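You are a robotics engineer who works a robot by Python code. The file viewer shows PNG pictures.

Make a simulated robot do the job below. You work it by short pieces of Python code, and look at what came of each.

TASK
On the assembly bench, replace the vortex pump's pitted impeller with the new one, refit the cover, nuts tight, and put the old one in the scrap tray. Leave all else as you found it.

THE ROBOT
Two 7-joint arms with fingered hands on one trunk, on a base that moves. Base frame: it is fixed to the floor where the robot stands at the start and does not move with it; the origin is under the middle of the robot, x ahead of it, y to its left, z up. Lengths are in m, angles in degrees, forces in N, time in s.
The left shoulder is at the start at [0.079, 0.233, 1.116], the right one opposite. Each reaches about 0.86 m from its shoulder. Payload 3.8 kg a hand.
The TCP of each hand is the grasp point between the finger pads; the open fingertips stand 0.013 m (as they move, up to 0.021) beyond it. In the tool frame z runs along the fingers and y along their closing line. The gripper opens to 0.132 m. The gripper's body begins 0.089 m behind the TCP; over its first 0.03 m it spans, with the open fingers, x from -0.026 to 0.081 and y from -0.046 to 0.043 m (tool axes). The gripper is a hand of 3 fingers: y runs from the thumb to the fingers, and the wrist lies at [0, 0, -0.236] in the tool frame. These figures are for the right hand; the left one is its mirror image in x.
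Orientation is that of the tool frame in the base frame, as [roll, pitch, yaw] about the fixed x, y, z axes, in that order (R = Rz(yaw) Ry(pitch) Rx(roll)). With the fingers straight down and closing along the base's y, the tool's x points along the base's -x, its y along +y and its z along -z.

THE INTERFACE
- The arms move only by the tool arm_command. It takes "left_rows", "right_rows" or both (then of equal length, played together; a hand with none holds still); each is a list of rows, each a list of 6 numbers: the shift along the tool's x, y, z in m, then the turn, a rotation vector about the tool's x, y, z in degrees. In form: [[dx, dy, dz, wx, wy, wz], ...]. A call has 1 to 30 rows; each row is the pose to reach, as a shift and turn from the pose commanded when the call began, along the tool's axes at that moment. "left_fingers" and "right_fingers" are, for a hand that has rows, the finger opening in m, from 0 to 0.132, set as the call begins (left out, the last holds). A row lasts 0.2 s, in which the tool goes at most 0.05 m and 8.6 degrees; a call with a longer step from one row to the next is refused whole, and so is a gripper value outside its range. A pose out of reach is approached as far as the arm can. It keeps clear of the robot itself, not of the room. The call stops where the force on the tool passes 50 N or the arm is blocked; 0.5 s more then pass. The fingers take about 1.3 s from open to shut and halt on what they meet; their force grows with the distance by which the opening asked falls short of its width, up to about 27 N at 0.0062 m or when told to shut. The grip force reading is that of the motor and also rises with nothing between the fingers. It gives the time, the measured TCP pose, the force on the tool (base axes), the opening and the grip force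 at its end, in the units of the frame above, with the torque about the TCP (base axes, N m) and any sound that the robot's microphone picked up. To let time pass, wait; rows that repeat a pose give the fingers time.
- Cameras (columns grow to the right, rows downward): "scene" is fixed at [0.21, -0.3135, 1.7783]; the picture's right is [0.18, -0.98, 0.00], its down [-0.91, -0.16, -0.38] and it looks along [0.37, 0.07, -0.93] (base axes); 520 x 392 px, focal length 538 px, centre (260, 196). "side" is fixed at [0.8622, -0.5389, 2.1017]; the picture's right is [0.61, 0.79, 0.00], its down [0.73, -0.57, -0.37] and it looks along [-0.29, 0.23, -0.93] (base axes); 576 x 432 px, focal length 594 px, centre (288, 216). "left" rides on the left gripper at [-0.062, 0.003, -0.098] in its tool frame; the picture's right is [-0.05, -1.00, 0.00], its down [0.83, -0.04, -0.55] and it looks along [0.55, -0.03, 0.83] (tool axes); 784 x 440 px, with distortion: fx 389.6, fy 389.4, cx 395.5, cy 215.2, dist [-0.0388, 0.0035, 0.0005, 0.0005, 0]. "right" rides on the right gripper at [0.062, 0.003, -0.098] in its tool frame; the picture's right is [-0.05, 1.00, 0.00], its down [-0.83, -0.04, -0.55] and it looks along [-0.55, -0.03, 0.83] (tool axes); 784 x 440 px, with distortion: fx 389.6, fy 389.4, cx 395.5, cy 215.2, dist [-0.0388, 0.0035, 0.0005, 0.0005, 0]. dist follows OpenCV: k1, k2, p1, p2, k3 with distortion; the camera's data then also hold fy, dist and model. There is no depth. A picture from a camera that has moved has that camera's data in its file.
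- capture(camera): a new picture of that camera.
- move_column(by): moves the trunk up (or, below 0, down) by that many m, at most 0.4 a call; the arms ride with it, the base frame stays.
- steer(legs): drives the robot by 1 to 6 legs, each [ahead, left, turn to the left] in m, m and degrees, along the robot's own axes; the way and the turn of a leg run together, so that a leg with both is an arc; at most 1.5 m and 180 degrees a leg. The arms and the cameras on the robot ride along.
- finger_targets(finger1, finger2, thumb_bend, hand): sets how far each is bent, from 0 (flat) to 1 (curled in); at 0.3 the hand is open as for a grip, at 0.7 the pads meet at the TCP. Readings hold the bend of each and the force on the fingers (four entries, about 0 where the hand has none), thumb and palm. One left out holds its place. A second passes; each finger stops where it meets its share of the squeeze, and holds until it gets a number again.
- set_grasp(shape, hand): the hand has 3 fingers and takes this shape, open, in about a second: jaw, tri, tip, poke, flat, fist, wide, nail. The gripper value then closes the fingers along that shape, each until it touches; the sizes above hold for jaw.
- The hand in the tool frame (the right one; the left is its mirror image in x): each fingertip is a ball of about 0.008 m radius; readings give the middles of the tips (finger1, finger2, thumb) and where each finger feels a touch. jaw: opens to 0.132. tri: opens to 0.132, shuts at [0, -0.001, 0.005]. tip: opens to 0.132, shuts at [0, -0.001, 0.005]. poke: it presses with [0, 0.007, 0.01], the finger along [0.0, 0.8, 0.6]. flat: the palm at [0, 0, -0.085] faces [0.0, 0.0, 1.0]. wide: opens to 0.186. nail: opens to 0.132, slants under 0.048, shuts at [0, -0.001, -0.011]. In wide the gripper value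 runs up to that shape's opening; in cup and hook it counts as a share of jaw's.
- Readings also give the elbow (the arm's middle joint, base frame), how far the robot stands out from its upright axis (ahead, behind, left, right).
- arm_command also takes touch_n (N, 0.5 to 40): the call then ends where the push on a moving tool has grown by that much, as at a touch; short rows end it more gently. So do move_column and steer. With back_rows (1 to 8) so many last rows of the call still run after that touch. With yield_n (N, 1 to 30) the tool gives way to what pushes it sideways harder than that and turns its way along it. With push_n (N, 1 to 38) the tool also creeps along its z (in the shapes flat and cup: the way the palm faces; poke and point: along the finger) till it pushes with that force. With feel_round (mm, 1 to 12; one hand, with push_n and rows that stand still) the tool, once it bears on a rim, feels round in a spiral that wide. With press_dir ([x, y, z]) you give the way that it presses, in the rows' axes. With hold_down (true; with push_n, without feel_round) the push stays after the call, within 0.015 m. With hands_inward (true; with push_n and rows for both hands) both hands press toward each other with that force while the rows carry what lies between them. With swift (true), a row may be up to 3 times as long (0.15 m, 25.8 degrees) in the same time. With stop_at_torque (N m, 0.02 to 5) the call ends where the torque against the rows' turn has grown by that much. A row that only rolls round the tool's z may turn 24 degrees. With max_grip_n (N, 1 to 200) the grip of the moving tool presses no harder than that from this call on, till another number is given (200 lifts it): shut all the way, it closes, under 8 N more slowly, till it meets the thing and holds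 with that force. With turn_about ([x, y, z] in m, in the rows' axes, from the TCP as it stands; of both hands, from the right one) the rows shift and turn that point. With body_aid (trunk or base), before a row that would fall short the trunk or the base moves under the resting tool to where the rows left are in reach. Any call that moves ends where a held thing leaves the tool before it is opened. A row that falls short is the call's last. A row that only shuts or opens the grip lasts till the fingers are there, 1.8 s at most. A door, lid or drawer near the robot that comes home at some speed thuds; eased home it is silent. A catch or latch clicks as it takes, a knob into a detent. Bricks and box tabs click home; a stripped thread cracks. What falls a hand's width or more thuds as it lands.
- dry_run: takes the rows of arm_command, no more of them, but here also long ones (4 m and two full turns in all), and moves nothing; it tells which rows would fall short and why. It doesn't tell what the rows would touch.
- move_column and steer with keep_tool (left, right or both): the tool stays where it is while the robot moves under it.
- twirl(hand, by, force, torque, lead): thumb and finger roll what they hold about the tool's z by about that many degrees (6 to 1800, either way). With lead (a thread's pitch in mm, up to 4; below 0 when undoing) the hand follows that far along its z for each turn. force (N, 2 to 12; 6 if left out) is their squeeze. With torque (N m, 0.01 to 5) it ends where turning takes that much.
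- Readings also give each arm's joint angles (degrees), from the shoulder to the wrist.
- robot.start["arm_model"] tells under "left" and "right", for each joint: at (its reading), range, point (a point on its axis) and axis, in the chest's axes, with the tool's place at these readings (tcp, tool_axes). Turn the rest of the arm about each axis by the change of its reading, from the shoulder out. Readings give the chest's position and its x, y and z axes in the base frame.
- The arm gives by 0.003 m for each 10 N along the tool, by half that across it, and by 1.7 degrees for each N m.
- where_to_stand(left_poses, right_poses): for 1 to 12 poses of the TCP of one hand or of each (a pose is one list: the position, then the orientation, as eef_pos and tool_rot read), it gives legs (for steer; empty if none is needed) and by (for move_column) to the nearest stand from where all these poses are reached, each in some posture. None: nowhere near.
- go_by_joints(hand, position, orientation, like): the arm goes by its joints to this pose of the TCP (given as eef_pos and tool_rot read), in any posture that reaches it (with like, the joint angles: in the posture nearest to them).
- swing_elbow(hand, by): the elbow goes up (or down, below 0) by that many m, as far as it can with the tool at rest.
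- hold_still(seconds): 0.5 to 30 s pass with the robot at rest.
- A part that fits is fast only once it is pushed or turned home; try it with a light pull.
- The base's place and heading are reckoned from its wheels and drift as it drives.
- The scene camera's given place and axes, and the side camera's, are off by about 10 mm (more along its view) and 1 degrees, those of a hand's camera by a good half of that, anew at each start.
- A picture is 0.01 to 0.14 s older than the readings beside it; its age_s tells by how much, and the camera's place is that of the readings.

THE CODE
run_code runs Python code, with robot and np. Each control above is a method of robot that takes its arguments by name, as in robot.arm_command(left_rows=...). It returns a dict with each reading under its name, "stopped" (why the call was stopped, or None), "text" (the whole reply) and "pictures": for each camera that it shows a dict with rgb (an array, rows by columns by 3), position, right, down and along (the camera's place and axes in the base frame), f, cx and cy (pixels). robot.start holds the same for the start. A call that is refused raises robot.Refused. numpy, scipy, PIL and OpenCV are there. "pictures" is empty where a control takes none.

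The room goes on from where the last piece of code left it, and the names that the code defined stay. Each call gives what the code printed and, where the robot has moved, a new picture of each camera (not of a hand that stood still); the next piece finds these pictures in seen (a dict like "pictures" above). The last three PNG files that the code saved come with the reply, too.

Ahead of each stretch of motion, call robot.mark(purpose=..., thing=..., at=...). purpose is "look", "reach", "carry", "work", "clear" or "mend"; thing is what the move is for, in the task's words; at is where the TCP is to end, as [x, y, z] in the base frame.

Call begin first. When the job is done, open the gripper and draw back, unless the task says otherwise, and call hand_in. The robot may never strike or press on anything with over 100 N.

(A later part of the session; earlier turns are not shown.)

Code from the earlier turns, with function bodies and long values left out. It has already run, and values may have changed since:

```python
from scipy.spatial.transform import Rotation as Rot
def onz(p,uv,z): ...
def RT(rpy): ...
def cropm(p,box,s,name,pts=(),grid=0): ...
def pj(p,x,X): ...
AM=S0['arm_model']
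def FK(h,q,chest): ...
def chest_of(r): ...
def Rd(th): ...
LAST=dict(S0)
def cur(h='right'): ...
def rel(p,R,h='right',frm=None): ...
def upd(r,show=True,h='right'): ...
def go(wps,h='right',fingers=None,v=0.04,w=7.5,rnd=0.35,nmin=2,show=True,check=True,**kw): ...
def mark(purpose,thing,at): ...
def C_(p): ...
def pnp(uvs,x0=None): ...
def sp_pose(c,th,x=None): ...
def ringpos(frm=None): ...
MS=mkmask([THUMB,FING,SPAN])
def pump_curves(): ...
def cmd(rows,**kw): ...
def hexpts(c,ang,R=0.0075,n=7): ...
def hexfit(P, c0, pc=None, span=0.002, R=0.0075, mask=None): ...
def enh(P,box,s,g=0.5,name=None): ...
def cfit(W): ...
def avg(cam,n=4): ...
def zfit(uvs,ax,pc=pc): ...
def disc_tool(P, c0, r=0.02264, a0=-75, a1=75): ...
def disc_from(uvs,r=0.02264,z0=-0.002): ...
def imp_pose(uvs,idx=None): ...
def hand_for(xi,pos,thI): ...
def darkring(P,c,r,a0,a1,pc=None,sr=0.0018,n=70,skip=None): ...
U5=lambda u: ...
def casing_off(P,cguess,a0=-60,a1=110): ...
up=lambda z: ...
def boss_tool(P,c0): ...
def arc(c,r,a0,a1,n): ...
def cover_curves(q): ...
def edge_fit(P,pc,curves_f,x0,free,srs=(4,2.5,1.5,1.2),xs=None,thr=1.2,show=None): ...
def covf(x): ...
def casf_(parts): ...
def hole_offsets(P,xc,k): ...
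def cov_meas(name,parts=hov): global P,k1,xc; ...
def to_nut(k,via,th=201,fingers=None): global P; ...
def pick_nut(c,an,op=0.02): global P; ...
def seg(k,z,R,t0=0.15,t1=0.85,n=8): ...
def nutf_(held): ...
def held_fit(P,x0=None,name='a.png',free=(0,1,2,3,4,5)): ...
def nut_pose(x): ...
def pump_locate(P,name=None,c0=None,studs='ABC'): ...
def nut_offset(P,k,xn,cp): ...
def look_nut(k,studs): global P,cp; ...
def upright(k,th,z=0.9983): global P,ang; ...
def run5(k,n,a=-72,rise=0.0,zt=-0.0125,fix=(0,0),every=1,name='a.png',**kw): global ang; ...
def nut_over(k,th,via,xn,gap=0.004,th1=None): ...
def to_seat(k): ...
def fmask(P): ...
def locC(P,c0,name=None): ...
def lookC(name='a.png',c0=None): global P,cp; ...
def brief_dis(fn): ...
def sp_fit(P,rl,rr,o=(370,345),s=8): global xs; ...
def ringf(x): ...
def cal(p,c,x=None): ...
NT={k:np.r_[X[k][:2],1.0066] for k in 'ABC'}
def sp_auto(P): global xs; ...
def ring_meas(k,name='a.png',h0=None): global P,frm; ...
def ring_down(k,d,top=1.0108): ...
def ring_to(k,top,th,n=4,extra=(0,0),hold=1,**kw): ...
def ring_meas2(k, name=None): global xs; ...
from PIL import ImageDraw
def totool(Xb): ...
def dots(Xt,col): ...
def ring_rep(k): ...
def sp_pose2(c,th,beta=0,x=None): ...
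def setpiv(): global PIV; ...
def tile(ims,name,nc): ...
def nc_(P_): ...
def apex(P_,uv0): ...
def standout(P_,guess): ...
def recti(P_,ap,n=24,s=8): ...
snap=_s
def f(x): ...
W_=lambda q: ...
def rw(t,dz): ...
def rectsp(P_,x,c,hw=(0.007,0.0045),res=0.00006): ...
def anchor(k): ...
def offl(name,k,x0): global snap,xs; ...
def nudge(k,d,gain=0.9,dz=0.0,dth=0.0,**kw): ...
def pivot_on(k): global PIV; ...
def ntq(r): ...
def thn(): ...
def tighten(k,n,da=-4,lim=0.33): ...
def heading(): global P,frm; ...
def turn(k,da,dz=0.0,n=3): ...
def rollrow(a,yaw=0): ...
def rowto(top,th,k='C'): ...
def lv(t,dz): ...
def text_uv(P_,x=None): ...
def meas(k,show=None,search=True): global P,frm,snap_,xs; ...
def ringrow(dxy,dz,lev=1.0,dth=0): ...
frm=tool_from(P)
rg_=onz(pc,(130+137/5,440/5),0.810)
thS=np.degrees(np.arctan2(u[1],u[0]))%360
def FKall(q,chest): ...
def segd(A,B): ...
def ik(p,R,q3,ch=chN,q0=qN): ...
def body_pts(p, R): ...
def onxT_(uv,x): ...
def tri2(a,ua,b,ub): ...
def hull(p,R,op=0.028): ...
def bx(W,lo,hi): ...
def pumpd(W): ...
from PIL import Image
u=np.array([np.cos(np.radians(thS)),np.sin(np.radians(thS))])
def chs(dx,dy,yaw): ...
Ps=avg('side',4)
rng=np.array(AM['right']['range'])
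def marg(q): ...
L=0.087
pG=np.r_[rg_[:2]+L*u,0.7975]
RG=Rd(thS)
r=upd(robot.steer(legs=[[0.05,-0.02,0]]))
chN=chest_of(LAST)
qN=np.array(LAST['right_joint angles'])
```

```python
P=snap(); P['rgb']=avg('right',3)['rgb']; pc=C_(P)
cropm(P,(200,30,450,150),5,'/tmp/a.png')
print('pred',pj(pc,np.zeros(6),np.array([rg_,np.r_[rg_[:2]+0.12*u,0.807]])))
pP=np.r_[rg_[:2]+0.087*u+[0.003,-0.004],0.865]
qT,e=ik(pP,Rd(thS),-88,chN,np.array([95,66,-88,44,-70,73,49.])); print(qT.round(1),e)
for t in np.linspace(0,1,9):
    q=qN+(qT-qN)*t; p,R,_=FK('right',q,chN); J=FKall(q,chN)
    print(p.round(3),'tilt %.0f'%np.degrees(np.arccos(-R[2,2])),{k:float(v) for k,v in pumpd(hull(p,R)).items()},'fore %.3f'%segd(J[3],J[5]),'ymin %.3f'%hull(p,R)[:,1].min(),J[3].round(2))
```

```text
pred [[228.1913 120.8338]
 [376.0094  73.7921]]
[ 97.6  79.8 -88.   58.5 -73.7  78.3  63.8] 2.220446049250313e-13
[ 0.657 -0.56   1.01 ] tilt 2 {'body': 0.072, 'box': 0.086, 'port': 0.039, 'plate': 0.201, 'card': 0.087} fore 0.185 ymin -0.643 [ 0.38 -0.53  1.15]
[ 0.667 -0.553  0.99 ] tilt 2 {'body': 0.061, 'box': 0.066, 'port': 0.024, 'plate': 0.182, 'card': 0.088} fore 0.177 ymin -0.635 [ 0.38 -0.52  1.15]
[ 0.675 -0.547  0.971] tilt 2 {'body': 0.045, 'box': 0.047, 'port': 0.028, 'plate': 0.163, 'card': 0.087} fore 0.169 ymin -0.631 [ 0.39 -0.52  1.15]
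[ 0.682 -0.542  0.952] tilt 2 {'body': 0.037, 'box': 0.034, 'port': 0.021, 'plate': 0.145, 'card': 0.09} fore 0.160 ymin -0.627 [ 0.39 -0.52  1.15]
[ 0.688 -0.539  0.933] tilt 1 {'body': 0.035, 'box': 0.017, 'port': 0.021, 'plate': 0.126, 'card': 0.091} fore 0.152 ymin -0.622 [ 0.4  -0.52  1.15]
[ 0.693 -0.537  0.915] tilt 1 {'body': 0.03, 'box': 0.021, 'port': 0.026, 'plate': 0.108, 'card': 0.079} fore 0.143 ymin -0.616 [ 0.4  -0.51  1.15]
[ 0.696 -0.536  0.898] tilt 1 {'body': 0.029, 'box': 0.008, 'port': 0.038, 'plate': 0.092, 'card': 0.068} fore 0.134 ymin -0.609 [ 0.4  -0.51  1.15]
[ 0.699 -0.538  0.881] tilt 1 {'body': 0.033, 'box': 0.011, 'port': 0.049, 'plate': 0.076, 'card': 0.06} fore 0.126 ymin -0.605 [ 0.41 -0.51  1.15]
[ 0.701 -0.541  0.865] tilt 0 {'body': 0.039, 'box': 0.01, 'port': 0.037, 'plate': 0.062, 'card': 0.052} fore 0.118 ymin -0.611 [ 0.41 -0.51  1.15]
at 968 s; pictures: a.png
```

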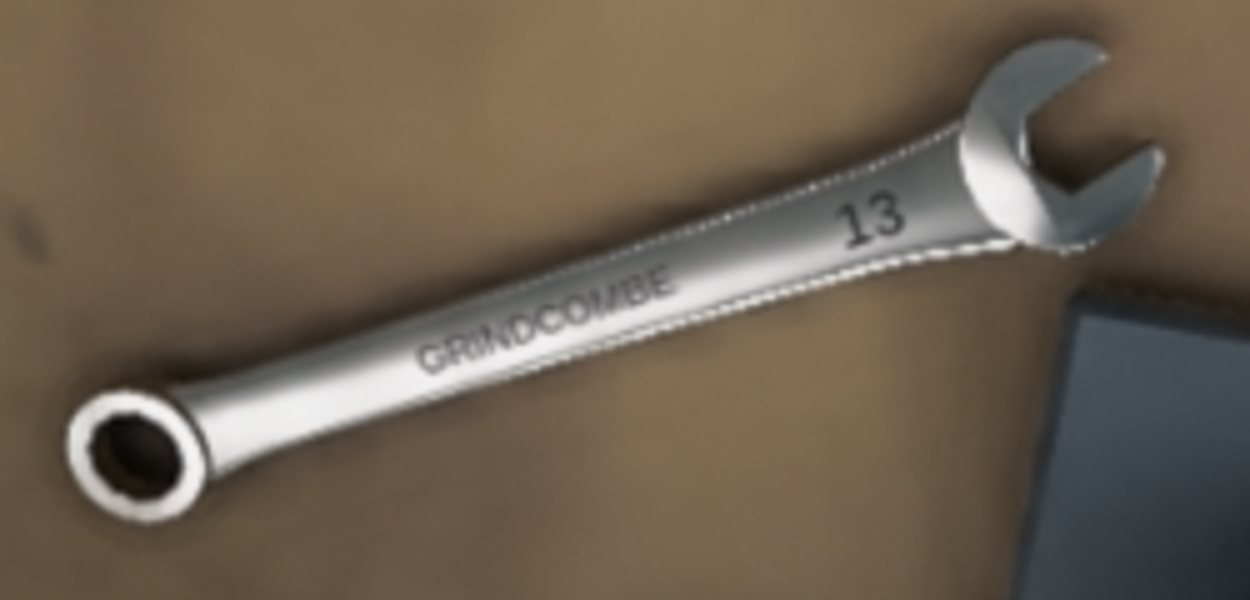

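```python
pP=np.r_[rg_[:2]+0.087*u+[0.007,-0.020],0.845]
qT,e=ik(pP,Rd(thS),-88,chN,np.array([95,66,-88,44,-70,73,49.])); print(qT.round(1),e)
mn=1
for t in np.linspace(0,1,17):
    q=qN+(qT-qN)*t; p,R,_=FK('right',q,chN); mn=min(mn,min(pumpd(hull(p,R)).values()))
print('min clearance',mn); assert mn>0.015
mark('reach','spanner',np.r_[rg_[:2]+0.087*u,0.7975])
r=upd(robot.go_by_joints(hand='right',position=[float(a) for a in pP],orientation=[180,0,float(thS-360)],like=[float(a) for a in qT]))
def armrep():
    q=np.array(LAST['right_joint angles']); ch=chest_of(LAST); J=FKall(q,ch); print('q',q,'fore %.3f'%segd(J[3],J[5]),'chest',ch[0],{k:float(v) for k,v in pumpd(hull(*cur())).items()})
armrep()
```

```text
[ 95.1  77.2 -88.   52.4 -72.6  76.9  59.5] 2.220446049250313e-13
min clearance 0.012
Traceback (most recent call last):
  File "code308", line 6, in <module>
    print('min clearance',mn); assert mn>0.015
                                      ^^^^^^^^
AssertionError
at 968 s; pictures: none, as the robot has not moved
```

```python
for off in ([0.007,-0.020],[0.012,-0.020],[0.007,-0.03],[0.012,-0.03],[0.016,-0.025]):
  for z in (0.83,0.845):
    pP=np.r_[rg_[:2]+0.087*u+off,z]
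    qT,e=ik(pP,Rd(thS),-88,chN,np.array([95,66,-88,44,-70,73,49.])); o=[]
    for t in np.linspace(0,1,17):
        q=qN+(qT-qN)*t; p,R,_=FK('right',q,chN); d=pumpd(hull(p,R)); k=min(d,key=d.get); o.append((float(d[k]),k,t))
    print(off,z,min(o),'fore %.3f'%segd(*FKall(qT,chN)[[3,5]]))
for z in (0.845,0.83,0.815,0.805,0.7975):
    print(z,[min(pumpd(hull(np.r_[rg_[:2]+0.087*u+np.array([0.012,-0.025])*s,z],Rd(thS))).items(),key=lambda a:a[1]) for s in (0,0.3,0.6,1)])
```

```text
[0.007, -0.02] 0.83 (0.009, 'box', np.float64(0.5625)) fore 0.097
[0.007, -0.02] 0.845 (0.012, 'box', np.float64(0.625)) fore 0.106
[0.012, -0.02] 0.83 (0.01, 'box', np.float64(0.5625)) fore 0.095
[0.012, -0.02] 0.845 (0.014, 'box', np.float64(0.625)) fore 0.105
[0.007, -0.03] 0.83 (0.012, 'box', np.float64(0.5625)) fore 0.097
[0.007, -0.03] 0.845 (0.013, 'box', np.float64(0.625)) fore 0.107
[0.012, -0.03] 0.83 (0.012, 'box', np.float64(0.5625)) fore 0.096
[0.012, -0.03] 0.845 (0.015, 'box', np.float64(0.625)) fore 0.105
[0.016, -0.025] 0.83 (0.011, 'box', np.float64(0.5625)) fore 0.093
[0.016, -0.025] 0.845 (0.016, 'box', np.float64(0.5625)) fore 0.103
0.845 [('box', np.float64(0.006)), ('box', np.float64(0.012)), ('box', np.float64(0.02)), ('box', np.float64(0.031))]
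0.83 [('box', np.float64(0.006)), ('box', np.float64(0.012)), ('box', np.float64(0.02)), ('box', np.float64(0.031))]
0.815 [('box', np.float64(0.012)), ('box', np.float64(0.02)), ('box', np.float64(0.026)), ('plate', np.float64(0.034))]
0.805 [('box', np.float64(0.013)), ('box', np.float64(0.02)), ('plate', np.float64(0.024)), ('plate', np.float64(0.028))]
0.7975 [('plate', np.float64(0.014)), ('plate', np.float64(0.017)), ('plate', np.float64(0.021)), ('plate', np.float64(0.025))]
at 968 s; pictures: none, as the robot has not moved
```

```python
off=np.array([0.016,-0.028]); g0=rg_[:2]+0.087*u
pP=np.r_[g0+off,0.875]
qT,e=ik(pP,Rd(thS),-88,chN,np.array([95,66,-88,44,-70,73,49.]))
mn=min(min(pumpd(hull(*FK('right',qN+(qT-qN)*t,chN)[:2])).values()) for t in np.linspace(0,1,17))
print('min clearance',mn); assert mn>0.015
mark('reach','spanner',np.r_[g0,0.7975])
r=upd(robot.go_by_joints(hand='right',position=[float(a) for a in pP],orientation=[180,0,float(thS-360)],like=[float(a) for a in qT]))
def armrep():
    q=np.array(LAST['right_joint angles']); ch=chest_of(LAST); J=FKall(q,ch); f=segd(J[3],J[5]); print('q',q,'fore %.3f'%f,'chest',ch[0],{k:float(v) for k,v in pumpd(hull(*cur())).items()}); return f
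armrep()
```

```text
min clearance 0.023
t 970.4 stop None | eef_pos=[0.7143, -0.5643, 0.8739] tool_rot=[179.7, -0.2, -154.8] wrist_force=[0.4, 0.6, 0.0] ft_torque=[0.0, 0.0, 0.0] grip_width=0.0 grasp_force=8.0
q [ 95.4  75.2 -82.2  46.2 -76.1  82.9  56.7] fore 0.120 chest [ 0.1629 -0.0202  1.1174] {'body': 0.061, 'box': 0.036, 'port': 0.065, 'plate': 0.078, 'card': 0.063}
at 971 s; pictures: scene, right, side
```

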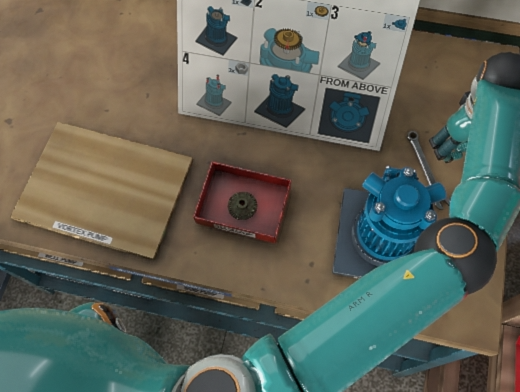

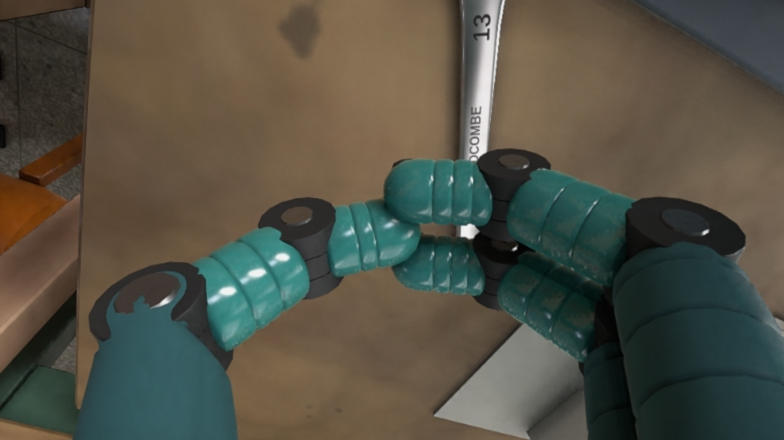

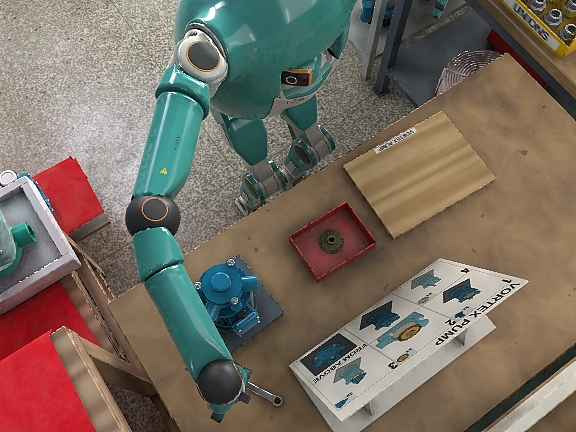

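```python
P=snap(); pc=C_(P)
a=onz(pc,(483,27),0.8075); b=onz(pc,(477,106.5),0.8075); print(a,b,'exp',rg_[:2]+0.1201*u,rg_[:2]+0.0891*u)
r=go([(np.r_[g0+0.65*off,0.832],thS),(np.r_[g0,0.813],thS)],fingers=0.028,v=0.02,touch_n=8)
armrep(); print(LAST['right_fingertips'])
```

```text
[ 0.6671 -0.5516  0.8075] [ 0.6954 -0.5387  0.8075] exp [ 0.6679 -0.5511] [ 0.696  -0.5379]
t 976.4 stop None | eef_pos=[0.6972, -0.5367, 0.8119] tool_rot=[-180.0, 0.0, -154.7] wrist_force=[0.3, 0.1, -0.2] ft_torque=[0.0, 0.0, 0.03] grip_width=0.0264 grasp_force=0.0
    right joints allow a turn about the tool's z of: [110.0, -230.0]
q [ 92.7  78.5 -88.1  59.9 -73.7  72.4  64.7] fore 0.083 chest [ 0.1644 -0.0187  1.1133] {'body': 0.035, 'box': 0.011, 'port': 0.043, 'plate': 0.023, 'card': 0.053}
[[0.0114, 0.0226, -0.0108], [-0.0115, 0.0219, -0.01], [0.0002, -0.0223, -0.0115]]
at 976 s; pictures: scene, right, side
```

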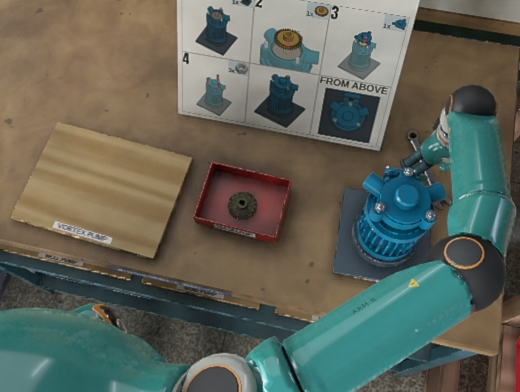

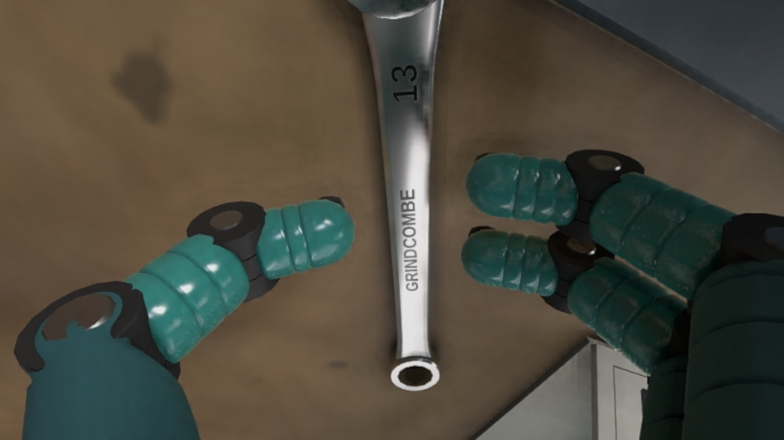

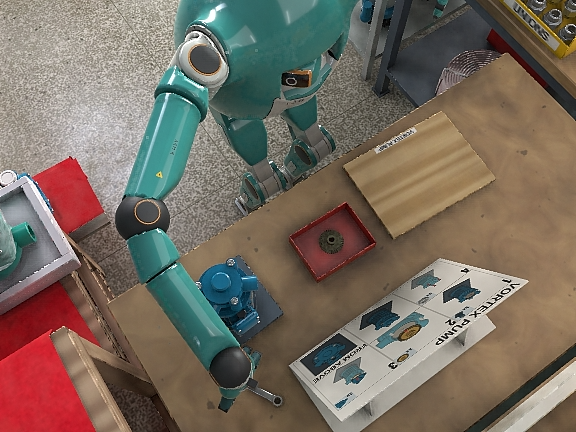

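```python
P=snap(); P['rgb']=avg('right',3)['rgb']
x_=pnp({'tG':(411.5,291),'tE':(408,190),'t13':(405,83),'rl':(397.5,375),'rr':(432,374)},[-0.087,0,0.002,0,0,0])
Rm=Rot.from_rotvec(x_[3:]).as_matrix(); sg=x_[:3]+Rm@np.array([0.087,0,0]); print('grip pt in tool',sg*1000)
print(LAST['right_eef_pos'])
```

```text
pnp [-86.2172   0.413    3.1251] [0.3383 1.0925 0.1085] [ 0.4 -0.4 -0.6  0.2  0.3  0.1 -0.6  0.1  0.6 -0. ]
grip pt in tool [0.7669 0.5826 1.4668]
[0.6972, -0.5367, 0.8119]
at 976 s; pictures: none, as the robot has not moved
```

```python
r=cmd([[0.0008,0.0005,0,0,0,0]]*8,push_n=3); print(r['right_eef_pos'],r['right_wrist_force'],r['right_finger forces'],r['right_fingertips']); armrep()
assert r['right_eef_pos'][2]<0.8005
r=cmd([[0,0,0,0,0,0]]*6,push_n=3,right_fingers=0.0,max_grip_n=14)
print(r['right_eef_pos'],r['right_wrist_force'],r['right_grip_width'],r['right_grasp_force'],r['right_finger forces'],r['right_fingertips'],r.get('right_touch'))
```

```text
978.4 None [0.6972, -0.5383, 0.8028] -154.7 F [-0.3, -0.2, -0.4] Tz 0.02 w 0.0264 0.2 [[22.6, -10.8], [21.9, -10.0], [-22.3, -11.5]] [0.1, 0.0, 0.1]
[0.6972, -0.5383, 0.8028] [-0.3, -0.2, -0.4] [0.1, 0.0, 0.0, 0.0, 0.1, 0.0] [[0.0114, 0.0226, -0.0108], [-0.0115, 0.0219, -0.01], [0.0002, -0.0223, -0.0115]]
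q [ 91.6  77.9 -88.   59.4 -73.6  71.4  64.4] fore 0.077 chest [ 0.1644 -0.0187  1.1133] {'body': 0.035, 'box': 0.014, 'port': 0.05, 'plate': 0.016, 'card': 0.054}
Traceback (most recent call last):
  File "code313", line 2, in <module>
    assert r['right_eef_pos'][2]<0.8005
           ^^^^^^^^^^^^^^^^^^^^^^^^^^^^
AssertionError
at 978 s; pictures: scene, right, side
```

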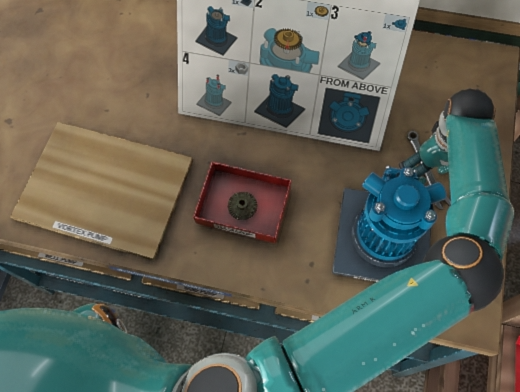

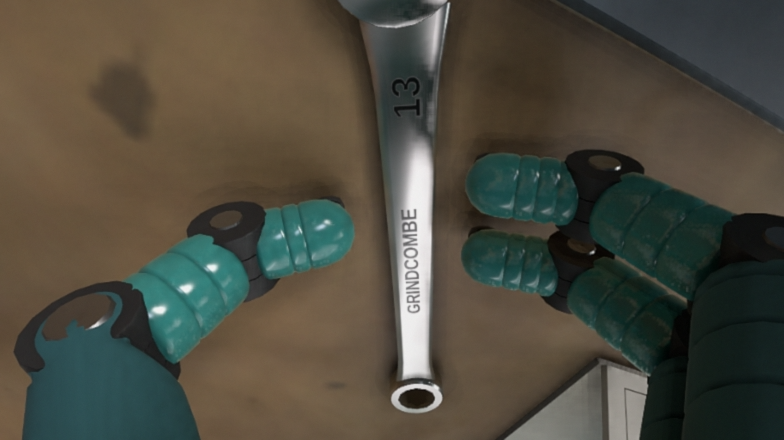

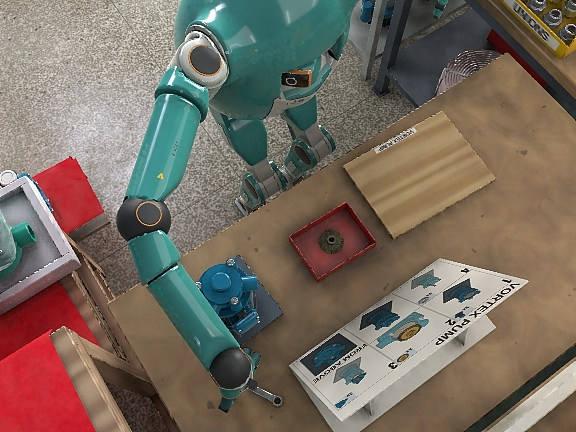

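```python
r=cmd([[0,0.0006,0,0,0,0]]*9,push_n=3); print(r['right_eef_pos'],r['right_wrist_force'],r['right_finger forces'],r['right_fingertips']); armrep()
assert r['right_wrist_force'][2]>1.2
r=cmd([[0,0,0,0,0,0]]*6,push_n=3,right_fingers=0.0,max_grip_n=14)
print(r['right_eef_pos'],r['right_wrist_force'],r['right_grip_width'],r['right_grasp_force'],r['right_finger forces'],r['right_fingertips'],r.get('right_touch'))
```

```text
980.7 None [0.6963, -0.5366, 0.7977] -154.7 F [0.1, -0.3, 2.8] Tz 0.0 w 0.0273 0.1 [[22.6, -10.8], [21.9, -10.0], [-23.4, -12.1]] [0.6, 1.2, 0.1]
[0.6963, -0.5366, 0.7977] [0.1, -0.3, 2.8] [0.6, 1.2, 0.1, 0.0, 0.1, 0.0] [[0.0114, 0.0226, -0.0108], [-0.0115, 0.0219, -0.01], [0.0003, -0.0234, -0.0121]]
q [ 91.   77.6 -88.   59.4 -73.7  70.7  64.4] fore 0.072 chest [ 0.1643 -0.0185  1.1133] {'body': 0.034, 'box': 0.016, 'port': 0.053, 'plate': 0.012, 'card': 0.053}
982.5 None [0.6961, -0.5365, 0.7975] -154.7 F [0.1, -0.8, 2.6] Tz 0.01 w 0.0086 5.2 [[12.2, -11.0], [11.5, -10.3], [-14.6, -11.2]] [1.8, 2.8, 5.1]
[0.6961, -0.5365, 0.7975] [0.1, -0.8, 2.6] 0.0086 5.2 [1.8, 2.8, 0.0, 0.1, 5.1, 0.0] [[0.0123, 0.0122, -0.011], [-0.0117, 0.0115, -0.0103], [-0.0001, -0.0146, -0.0112]] [[0.0119, 0.0064, -0.0079], [-0.0111, 0.0045, -0.0077], [0.0001, -0.0085, -0.0079]]
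at 983 s; pictures: scene, right, side
```

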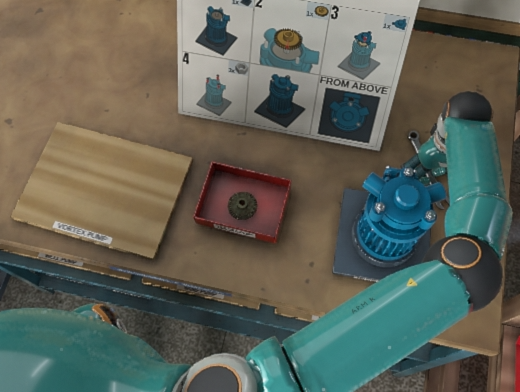

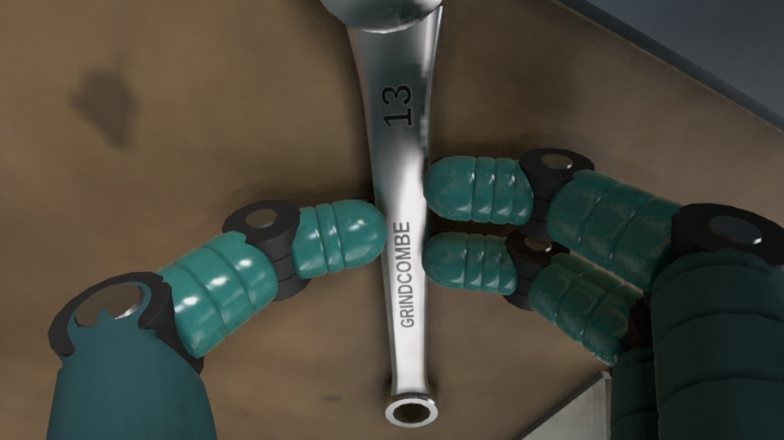

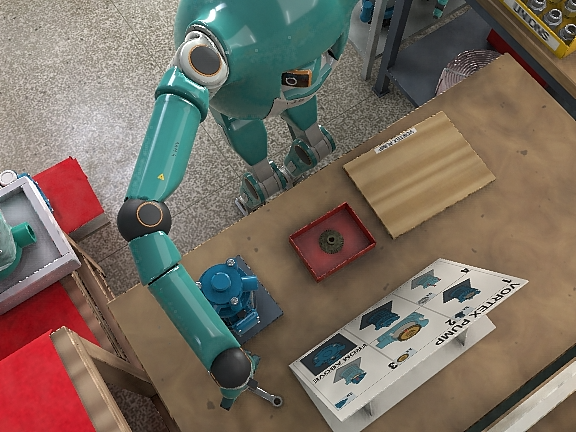

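```python
r=upd(robot.capture(camera='right'),False)
print(r.get('right_grip_width'),r.get('right_grasp_force'),r.get('right_finger forces'),r.get('right_fingertips'),r.get('right_touch'),r.get('right_wrist_force'))
P=snap(); P['rgb']=avg('right',3)['rgb']
xs=pnp({'tG':(406.5,327),'tE':(403,222),'t13':(398,106),'rl':(393.5,411),'rr':(430,410)},[-0.087,0,-0.01,0,0,0])
sp_auto(P); sp_auto(P); enh(P,(330,140,490,320),6,0.8,'/tmp/a.png')
```

```text
None None None None None None
pnp [-87.0614  -1.5078 -12.0987] [0.361 0.975 0.098] [ 2.  -1.  -1.4  0.4  0.4  0.2 -2.   0.2  1.5 -0.1]
pnp [-87.6475  -1.5791 -13.1618] [-0.0259 -0.4717 -0.0171] [-0.8 -0.1  0.8 -0.1  0.   0.6 -0.1 -0.7  0.1  0.4]
pnp [-87.4911  -1.5962 -13.1221] [-0.0478 -0.283  -0.0036] [ 0.  -0.  -0.  -0.   0.1  0.3 -0.2 -0.3  0.1  0.1]
at 983 s; pictures: a.png
```

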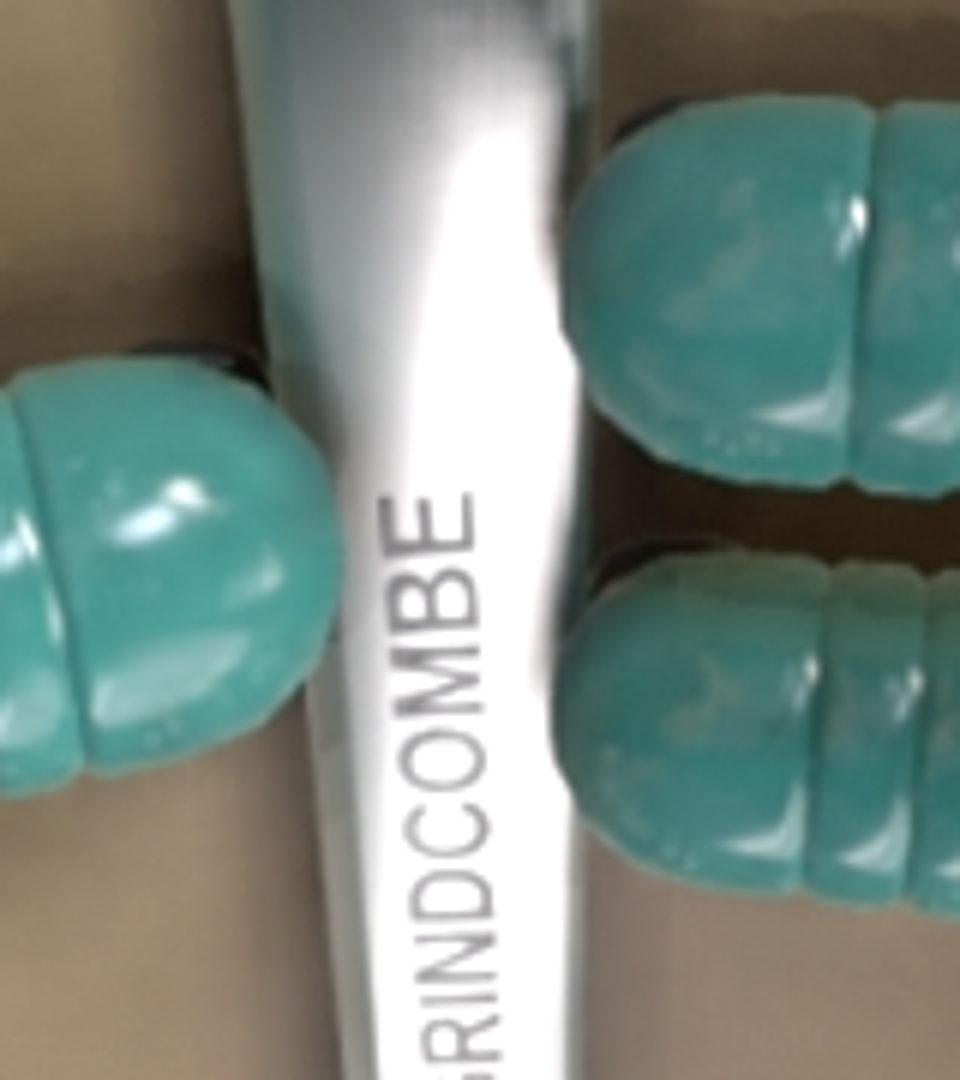

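```python
mark('carry','spanner',np.r_[NT['B'][:2]+0.088*np.array([np.cos(np.radians(228.8)),np.sin(np.radians(228.8))]),1.02])
r=cmd([[0]*6]*3+[up(0.003),up(0.007),up(0.012)],right_fingers=0.0,max_grip_n=16)
print(r['right_eef_pos'],r['right_wrist_force'],r['right_grip_width'],r['right_grasp_force'],r['right_finger forces'],r['right_fingertips'],r.get('right_touch'))
P=snap(); P['rgb']=avg('right',3)['rgb']; sp_auto(P); sp_auto(P); sp_auto(P); enh(P,(330,140,490,320),6,0.8,'/tmp/a.png'); armrep()
```

```text
984.1 None [0.695, -0.5362, 0.8072] -154.7 F [0.3, 0.3, -1.4] Tz -0.01 w 0.0078 7.4 [[10.9, -10.7], [10.3, -11.1], [-14.4, -11.7]] [2.0, 2.6, 5.5]
[0.695, -0.5362, 0.8072] [0.3, 0.3, -1.4] 0.0078 7.4 [2.0, 2.6, 0.0, 0.0, 5.5, 0.0] [[0.0118, 0.0109, -0.0107], [-0.0117, 0.0103, -0.0111], [0.0002, -0.0144, -0.0117]] [[0.0163, 0.0052, -0.0042], [-0.0101, 0.0046, -0.0037], [0.0001, -0.008, -0.0049]]
weak tG 0.37
pnp [-88.491   -1.1005 -12.4154] [-7.0026 -2.2254 -0.6503] [ 0.6  0.1 -0.6 -0.   0.   0.1 -0.  -0.2]
pnp [-88.7333  -0.6522 -11.2466] [-10.0173  -1.9593  -1.0048] [ 0.4  0.1 -1.3 -0.5  2.2  2.5  0.6 -2.  -1.   0.5]
pnp [-88.3561  -1.0491 -10.571 ] [-12.6739  -0.9355  -0.7619] [ 0.1  0.  -0.7 -0.4  1.3  2.   0.6 -1.6 -0.8  0.4]
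q [ 91.9  78.5 -87.8  60.3 -73.9  71.8  64.9] fore 0.080 chest [ 0.1644 -0.0187  1.1133] {'body': 0.032, 'box': 0.01, 'port': 0.045, 'plate': 0.018, 'card': 0.054}
at 984 s; pictures: scene, right, side, a.png
```

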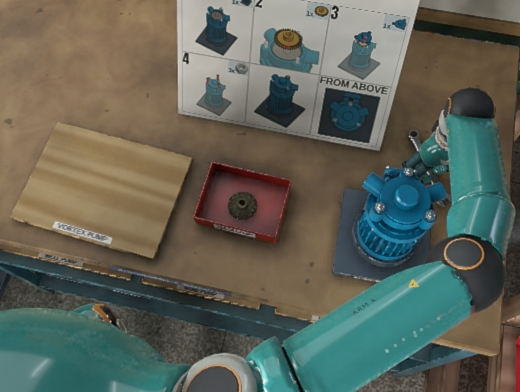

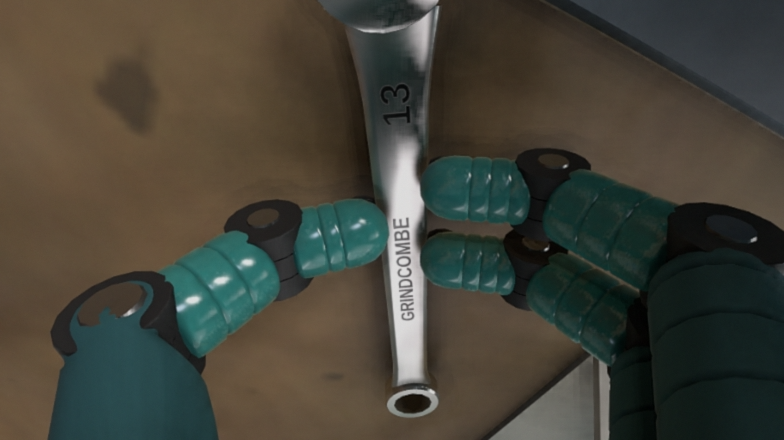

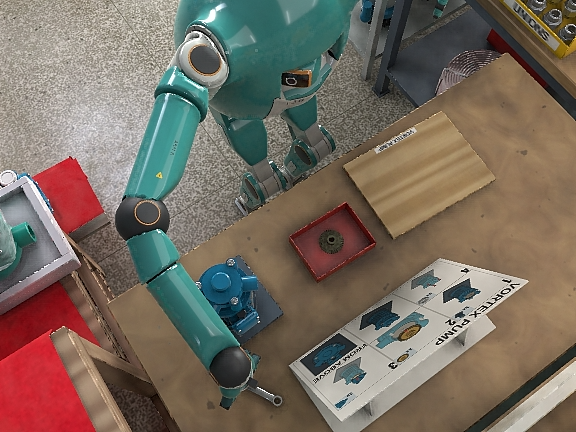

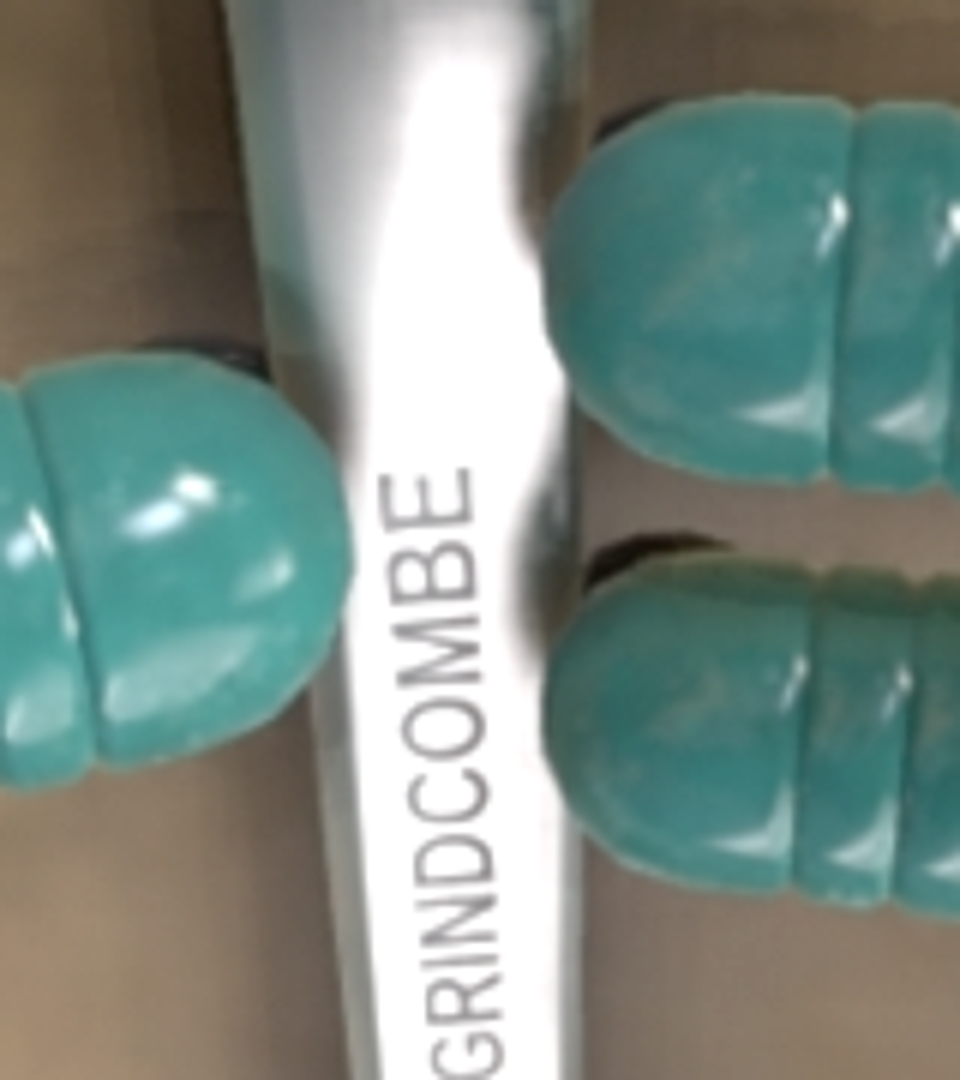

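```python
p,R=cur(); q=np.array(rel(p+np.r_[0.6*off,0.004],R))
r=cmd([list(map(float,q*t)) for t in (0.1,0.3,0.55,0.8,1,1)],right_fingers=0.0,max_grip_n=20)
print(r['right_eef_pos'],r['right_wrist_force'],r['right_grip_width'],r['right_grasp_force'],r['right_finger forces'],r['right_fingertips'],r.get('right_touch'))
P=snap(); P['rgb']=avg('right',3)['rgb']; sp_auto(P); sp_auto(P); sp_auto(P); enh(P,(330,140,490,440),4,0.8,'/tmp/a.png'); armrep()
```

```text
985.4 None [0.7062, -0.5529, 0.8119] -154.7 F [-0.1, -0.5, -0.9] Tz 0.02 w 0.0055 18.4 [[10.7, -10.0], [9.9, -9.7], [-14.4, -11.7]] [6.7, 6.9, 16.2]
[0.7062, -0.5529, 0.8119] [-0.1, -0.5, -0.9] 0.0055 18.4 [6.7, 6.9, 0.0, 0.0, 16.2, 0.0] [[0.0117, 0.0107, -0.01], [-0.0122, 0.0099, -0.0097], [0.0002, -0.0144, -0.0117]] [[0.0147, 0.0048, -0.0039], [-0.0107, 0.0047, -0.0034], [0.0017, -0.0083, -0.0047]]
pnp [-87.9813  -0.5075  -9.8937] [-5.4519 -0.3357 -0.8161] [ 0.2 -0.  -0.7 -0.2  1.2  1.3  0.2 -1.  -0.5  0.2]
pnp [-87.9879  -0.5251  -9.8415] [-4.6668 -0.3502 -0.7952] [-0.2 -0.1 -0.2 -0.2  1.   1.3  0.4 -1.1 -0.5  0.3]
pnp [-87.4021  -0.4764  -9.0249] [ 5.4292  0.8946 -0.6085] [ 0.6 -0.1 -0.6  0.1  0.2  0.2 -0.1 -0.1  0.  -0.1]
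q [ 92.   76.4 -87.1  53.7 -73.3  73.   60.6] fore 0.084 chest [ 0.1645 -0.0188  1.1133] {'body': 0.048, 'box': 0.029, 'port': 0.058, 'plate': 0.028, 'card': 0.058}
at 985 s; pictures: scene, right, side, a.png
```

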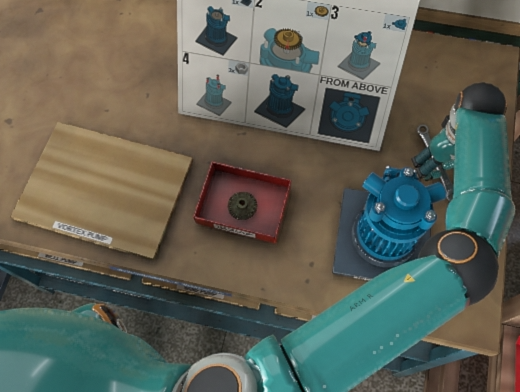

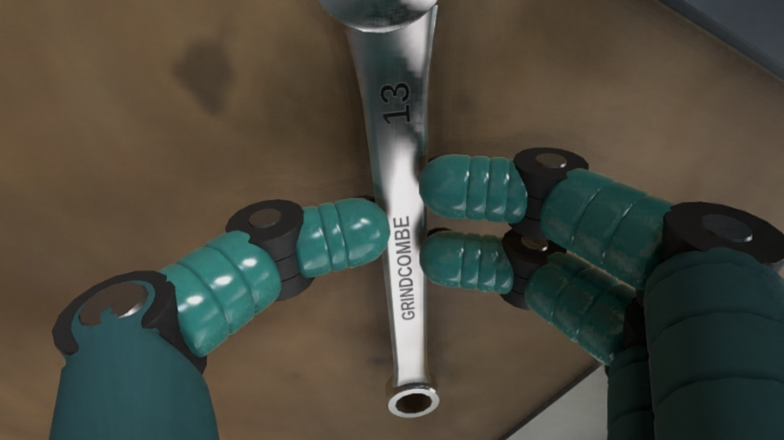

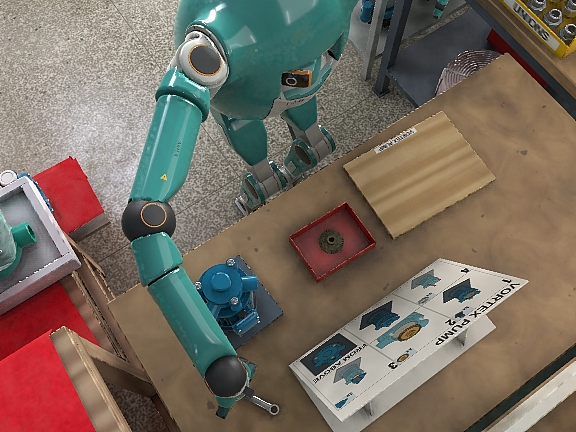

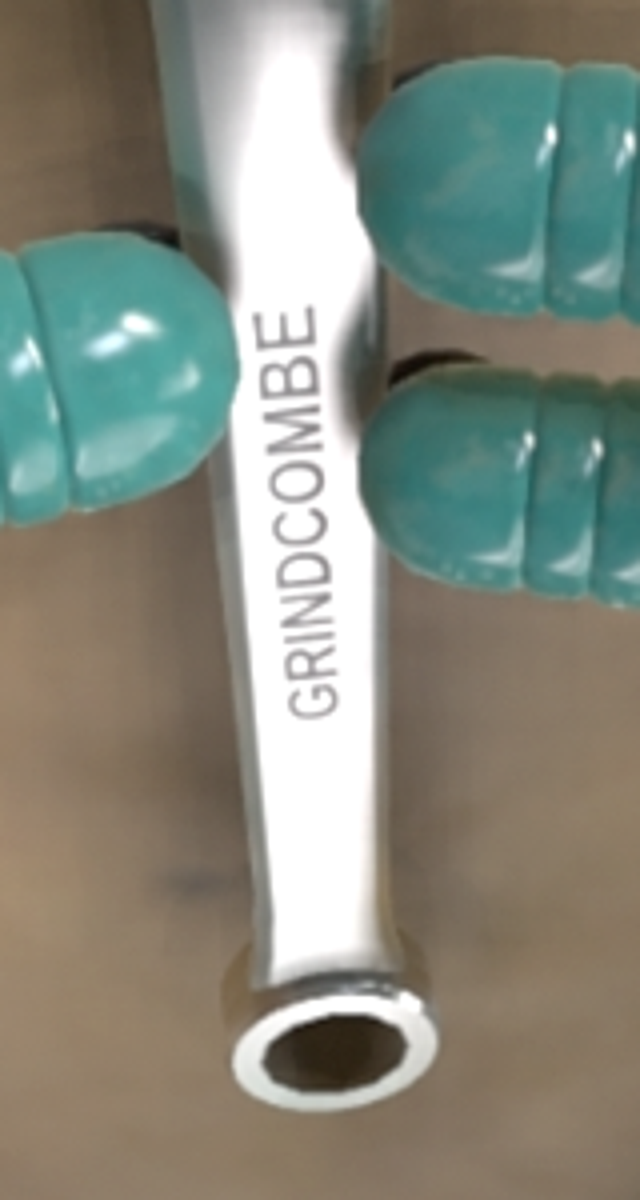

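```python
sp_auto(P); print(xs)
pH,RH=sp_pose(np.r_[NT['B'][:2],1.0235],228.8); print(pH)
pA,RA=sp_pose(np.r_[NT['B'][:2]+[0.008,-0.003],1.043],228.8)
r=go([(np.array([0.710,-0.562,0.90]),207),(np.array([0.695,-0.565,1.036]),212),(np.array([0.58,-0.53,1.040]),221),(pA,RA),(pH,RH)],v=0.032,rnd=0.4)
print(r['right_finger forces'],r.get('right_touch')); armrep()
d=meas('B','/tmp/a.png')
```

```text
pnp [-87.5612  -0.5256  -9.081 ] [ 4.9897  0.6507 -0.5756] [-0.  -0.   0.  -0.   0.1  0.4 -0.2 -0.3  0.1  0.1]
[-0.0876 -0.0005 -0.0091  0.0871  0.0114 -0.01  ]
[ 0.4727 -0.4851  1.0135]
t 989.1 stop None | eef_pos=[0.4736, -0.4844, 1.0147] tool_rot=[174.7, 0.3, -131.9] wrist_force=[-0.7, 0.4, 0.4] ft_torque=[0.01, 0.01, -0.01] grip_width=0.0054 grasp_force=20.1
    right joints allow a turn about the tool's z of: [110.0, -230.0]
[8.1, 8.9, 0.1, 0.0, 25.1, 0.0] [[0.0147, 0.0057, -0.0042], [-0.0119, 0.0046, -0.0031], [0.0012, -0.0084, -0.0053]]
q [112.1 120.9 -81.5 113.1 -66.3  96.6  60.2] fore 0.239 chest [ 0.1642 -0.0201  1.1157] {'body': 0.056, 'box': 0.113, 'port': 0.051, 'plate': 0.204, 'card': 0.207}
[] 1  0.  -0.  -0.1  0.4 -0.1 -0.3  0.1  0.1] h [0.6 0.1 0.2] {'rim': (22, 0.07), 'groove': (3, 0.42), 'boss': (45, 0.24), 'lugA': (14, 0.29)}
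ring top [ 0.5332 -0.4204  1.0241] heading 228.8 tilt [0.4 0.7]
  bottom(10mm) off along/side/z [0.96 0.52 7.46] xs [-87.6  -0.4  -8.9] [ 4.8  0.7 -0.6]
at 989 s; pictures: scene, right, side, a.png
```

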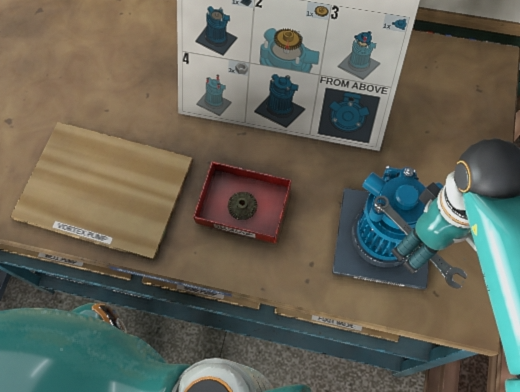

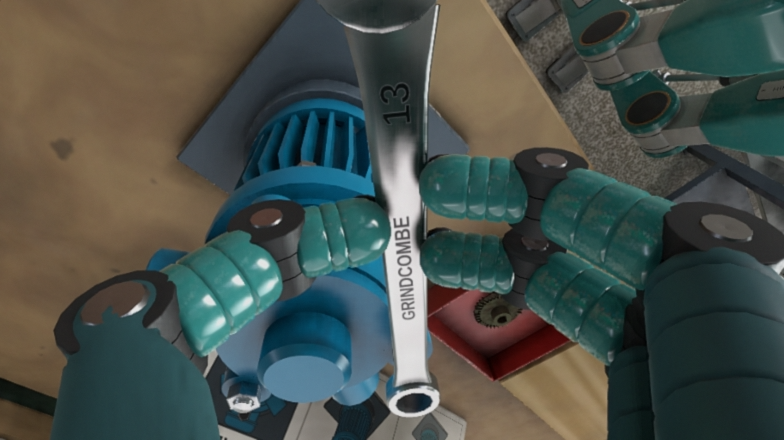

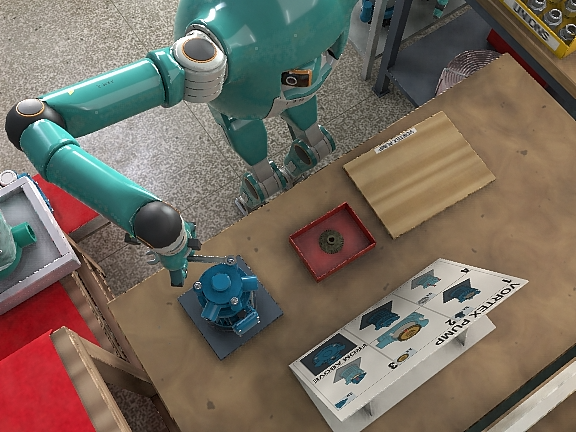

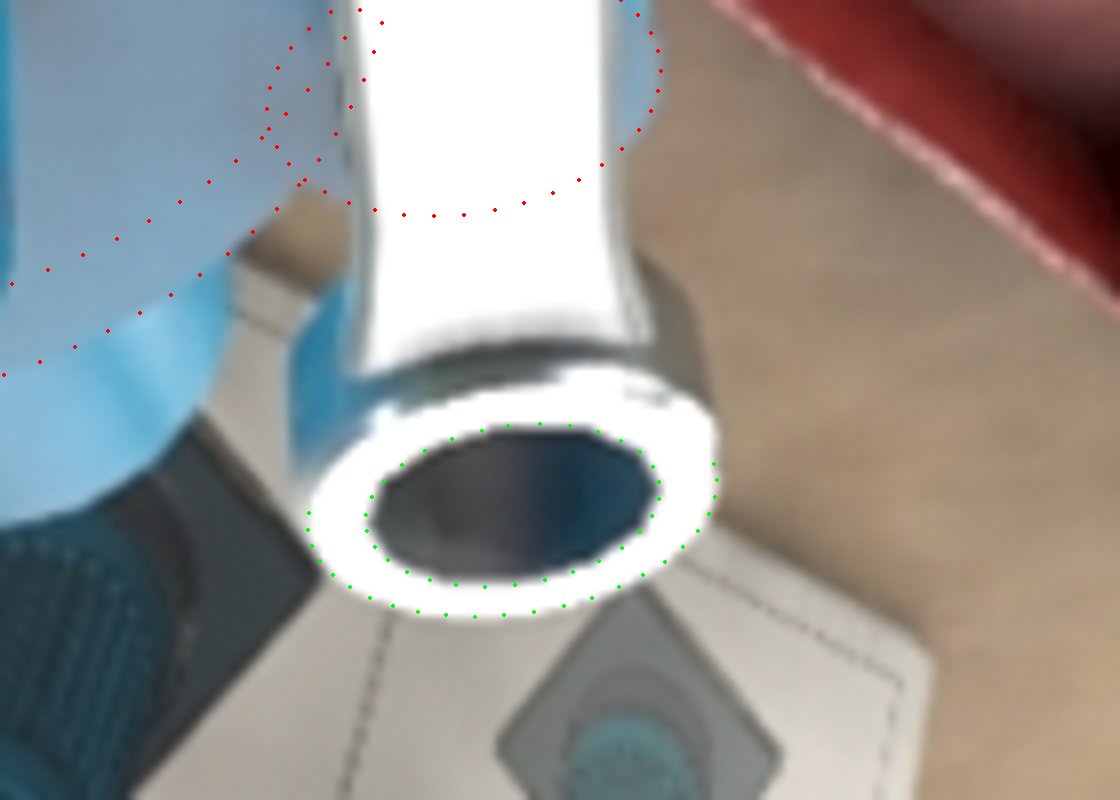

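```python
print(ringpos(),frm[0],cur()[0])
box=(190,260,460,440); s=5
im=enh(P,box,s,0.85,None); dr=ImageDraw.Draw(im)
for cv in pump_curves():
    for a,b in pj(C_(P),np.zeros(6),cv): dr.ellipse([(a-box[0])*s-1.5,(b-box[1])*s-1.5,(a-box[0])*s+1.5,(b-box[1])*s+1.5],fill='red')
cA,anA,sc=hexfit(P,NT['A']); print(cA,anA,sc)
for a,b in pj(C_(P),np.zeros(6),hexpts(NT['A'],anA,0.0075)): dr.ellipse([(a-box[0])*s-1.5,(b-box[1])*s-1.5,(a-box[0])*s+1.5,(b-box[1])*s+1.5],fill='lime')
for a,b in pj(C_(P),np.zeros(6),hexpts(NT['B'],49,0.0075)): dr.ellipse([(a-box[0])*s-1.5,(b-box[1])*s-1.5,(a-box[0])*s+1.5,(b-box[1])*s+1.5],fill='lime')
im.save('/tmp/a.png'); print(MS)
```

```text
(array([ 0.533, -0.42 ,  1.024]), 228.8, array([-0.0112,  0.0003, -0.9999])) [ 0.4737 -0.4848  1.0148] [ 0.4736 -0.4844  1.0147]
[ 0.5981 -0.4598  1.0066] 46.709372731572884 0.5259714890058004
[[0 0 0 ... 0 0 0]
 [0 0 0 ... 0 0 0]
 [0 0 0 ... 0 0 0]
 ...
 [0 0 0 ... 1 1 1]
 [0 0 0 ... 1 1 1]
 [0 0 0 ... 1 1 1]]
at 989 s; pictures: a.png
```

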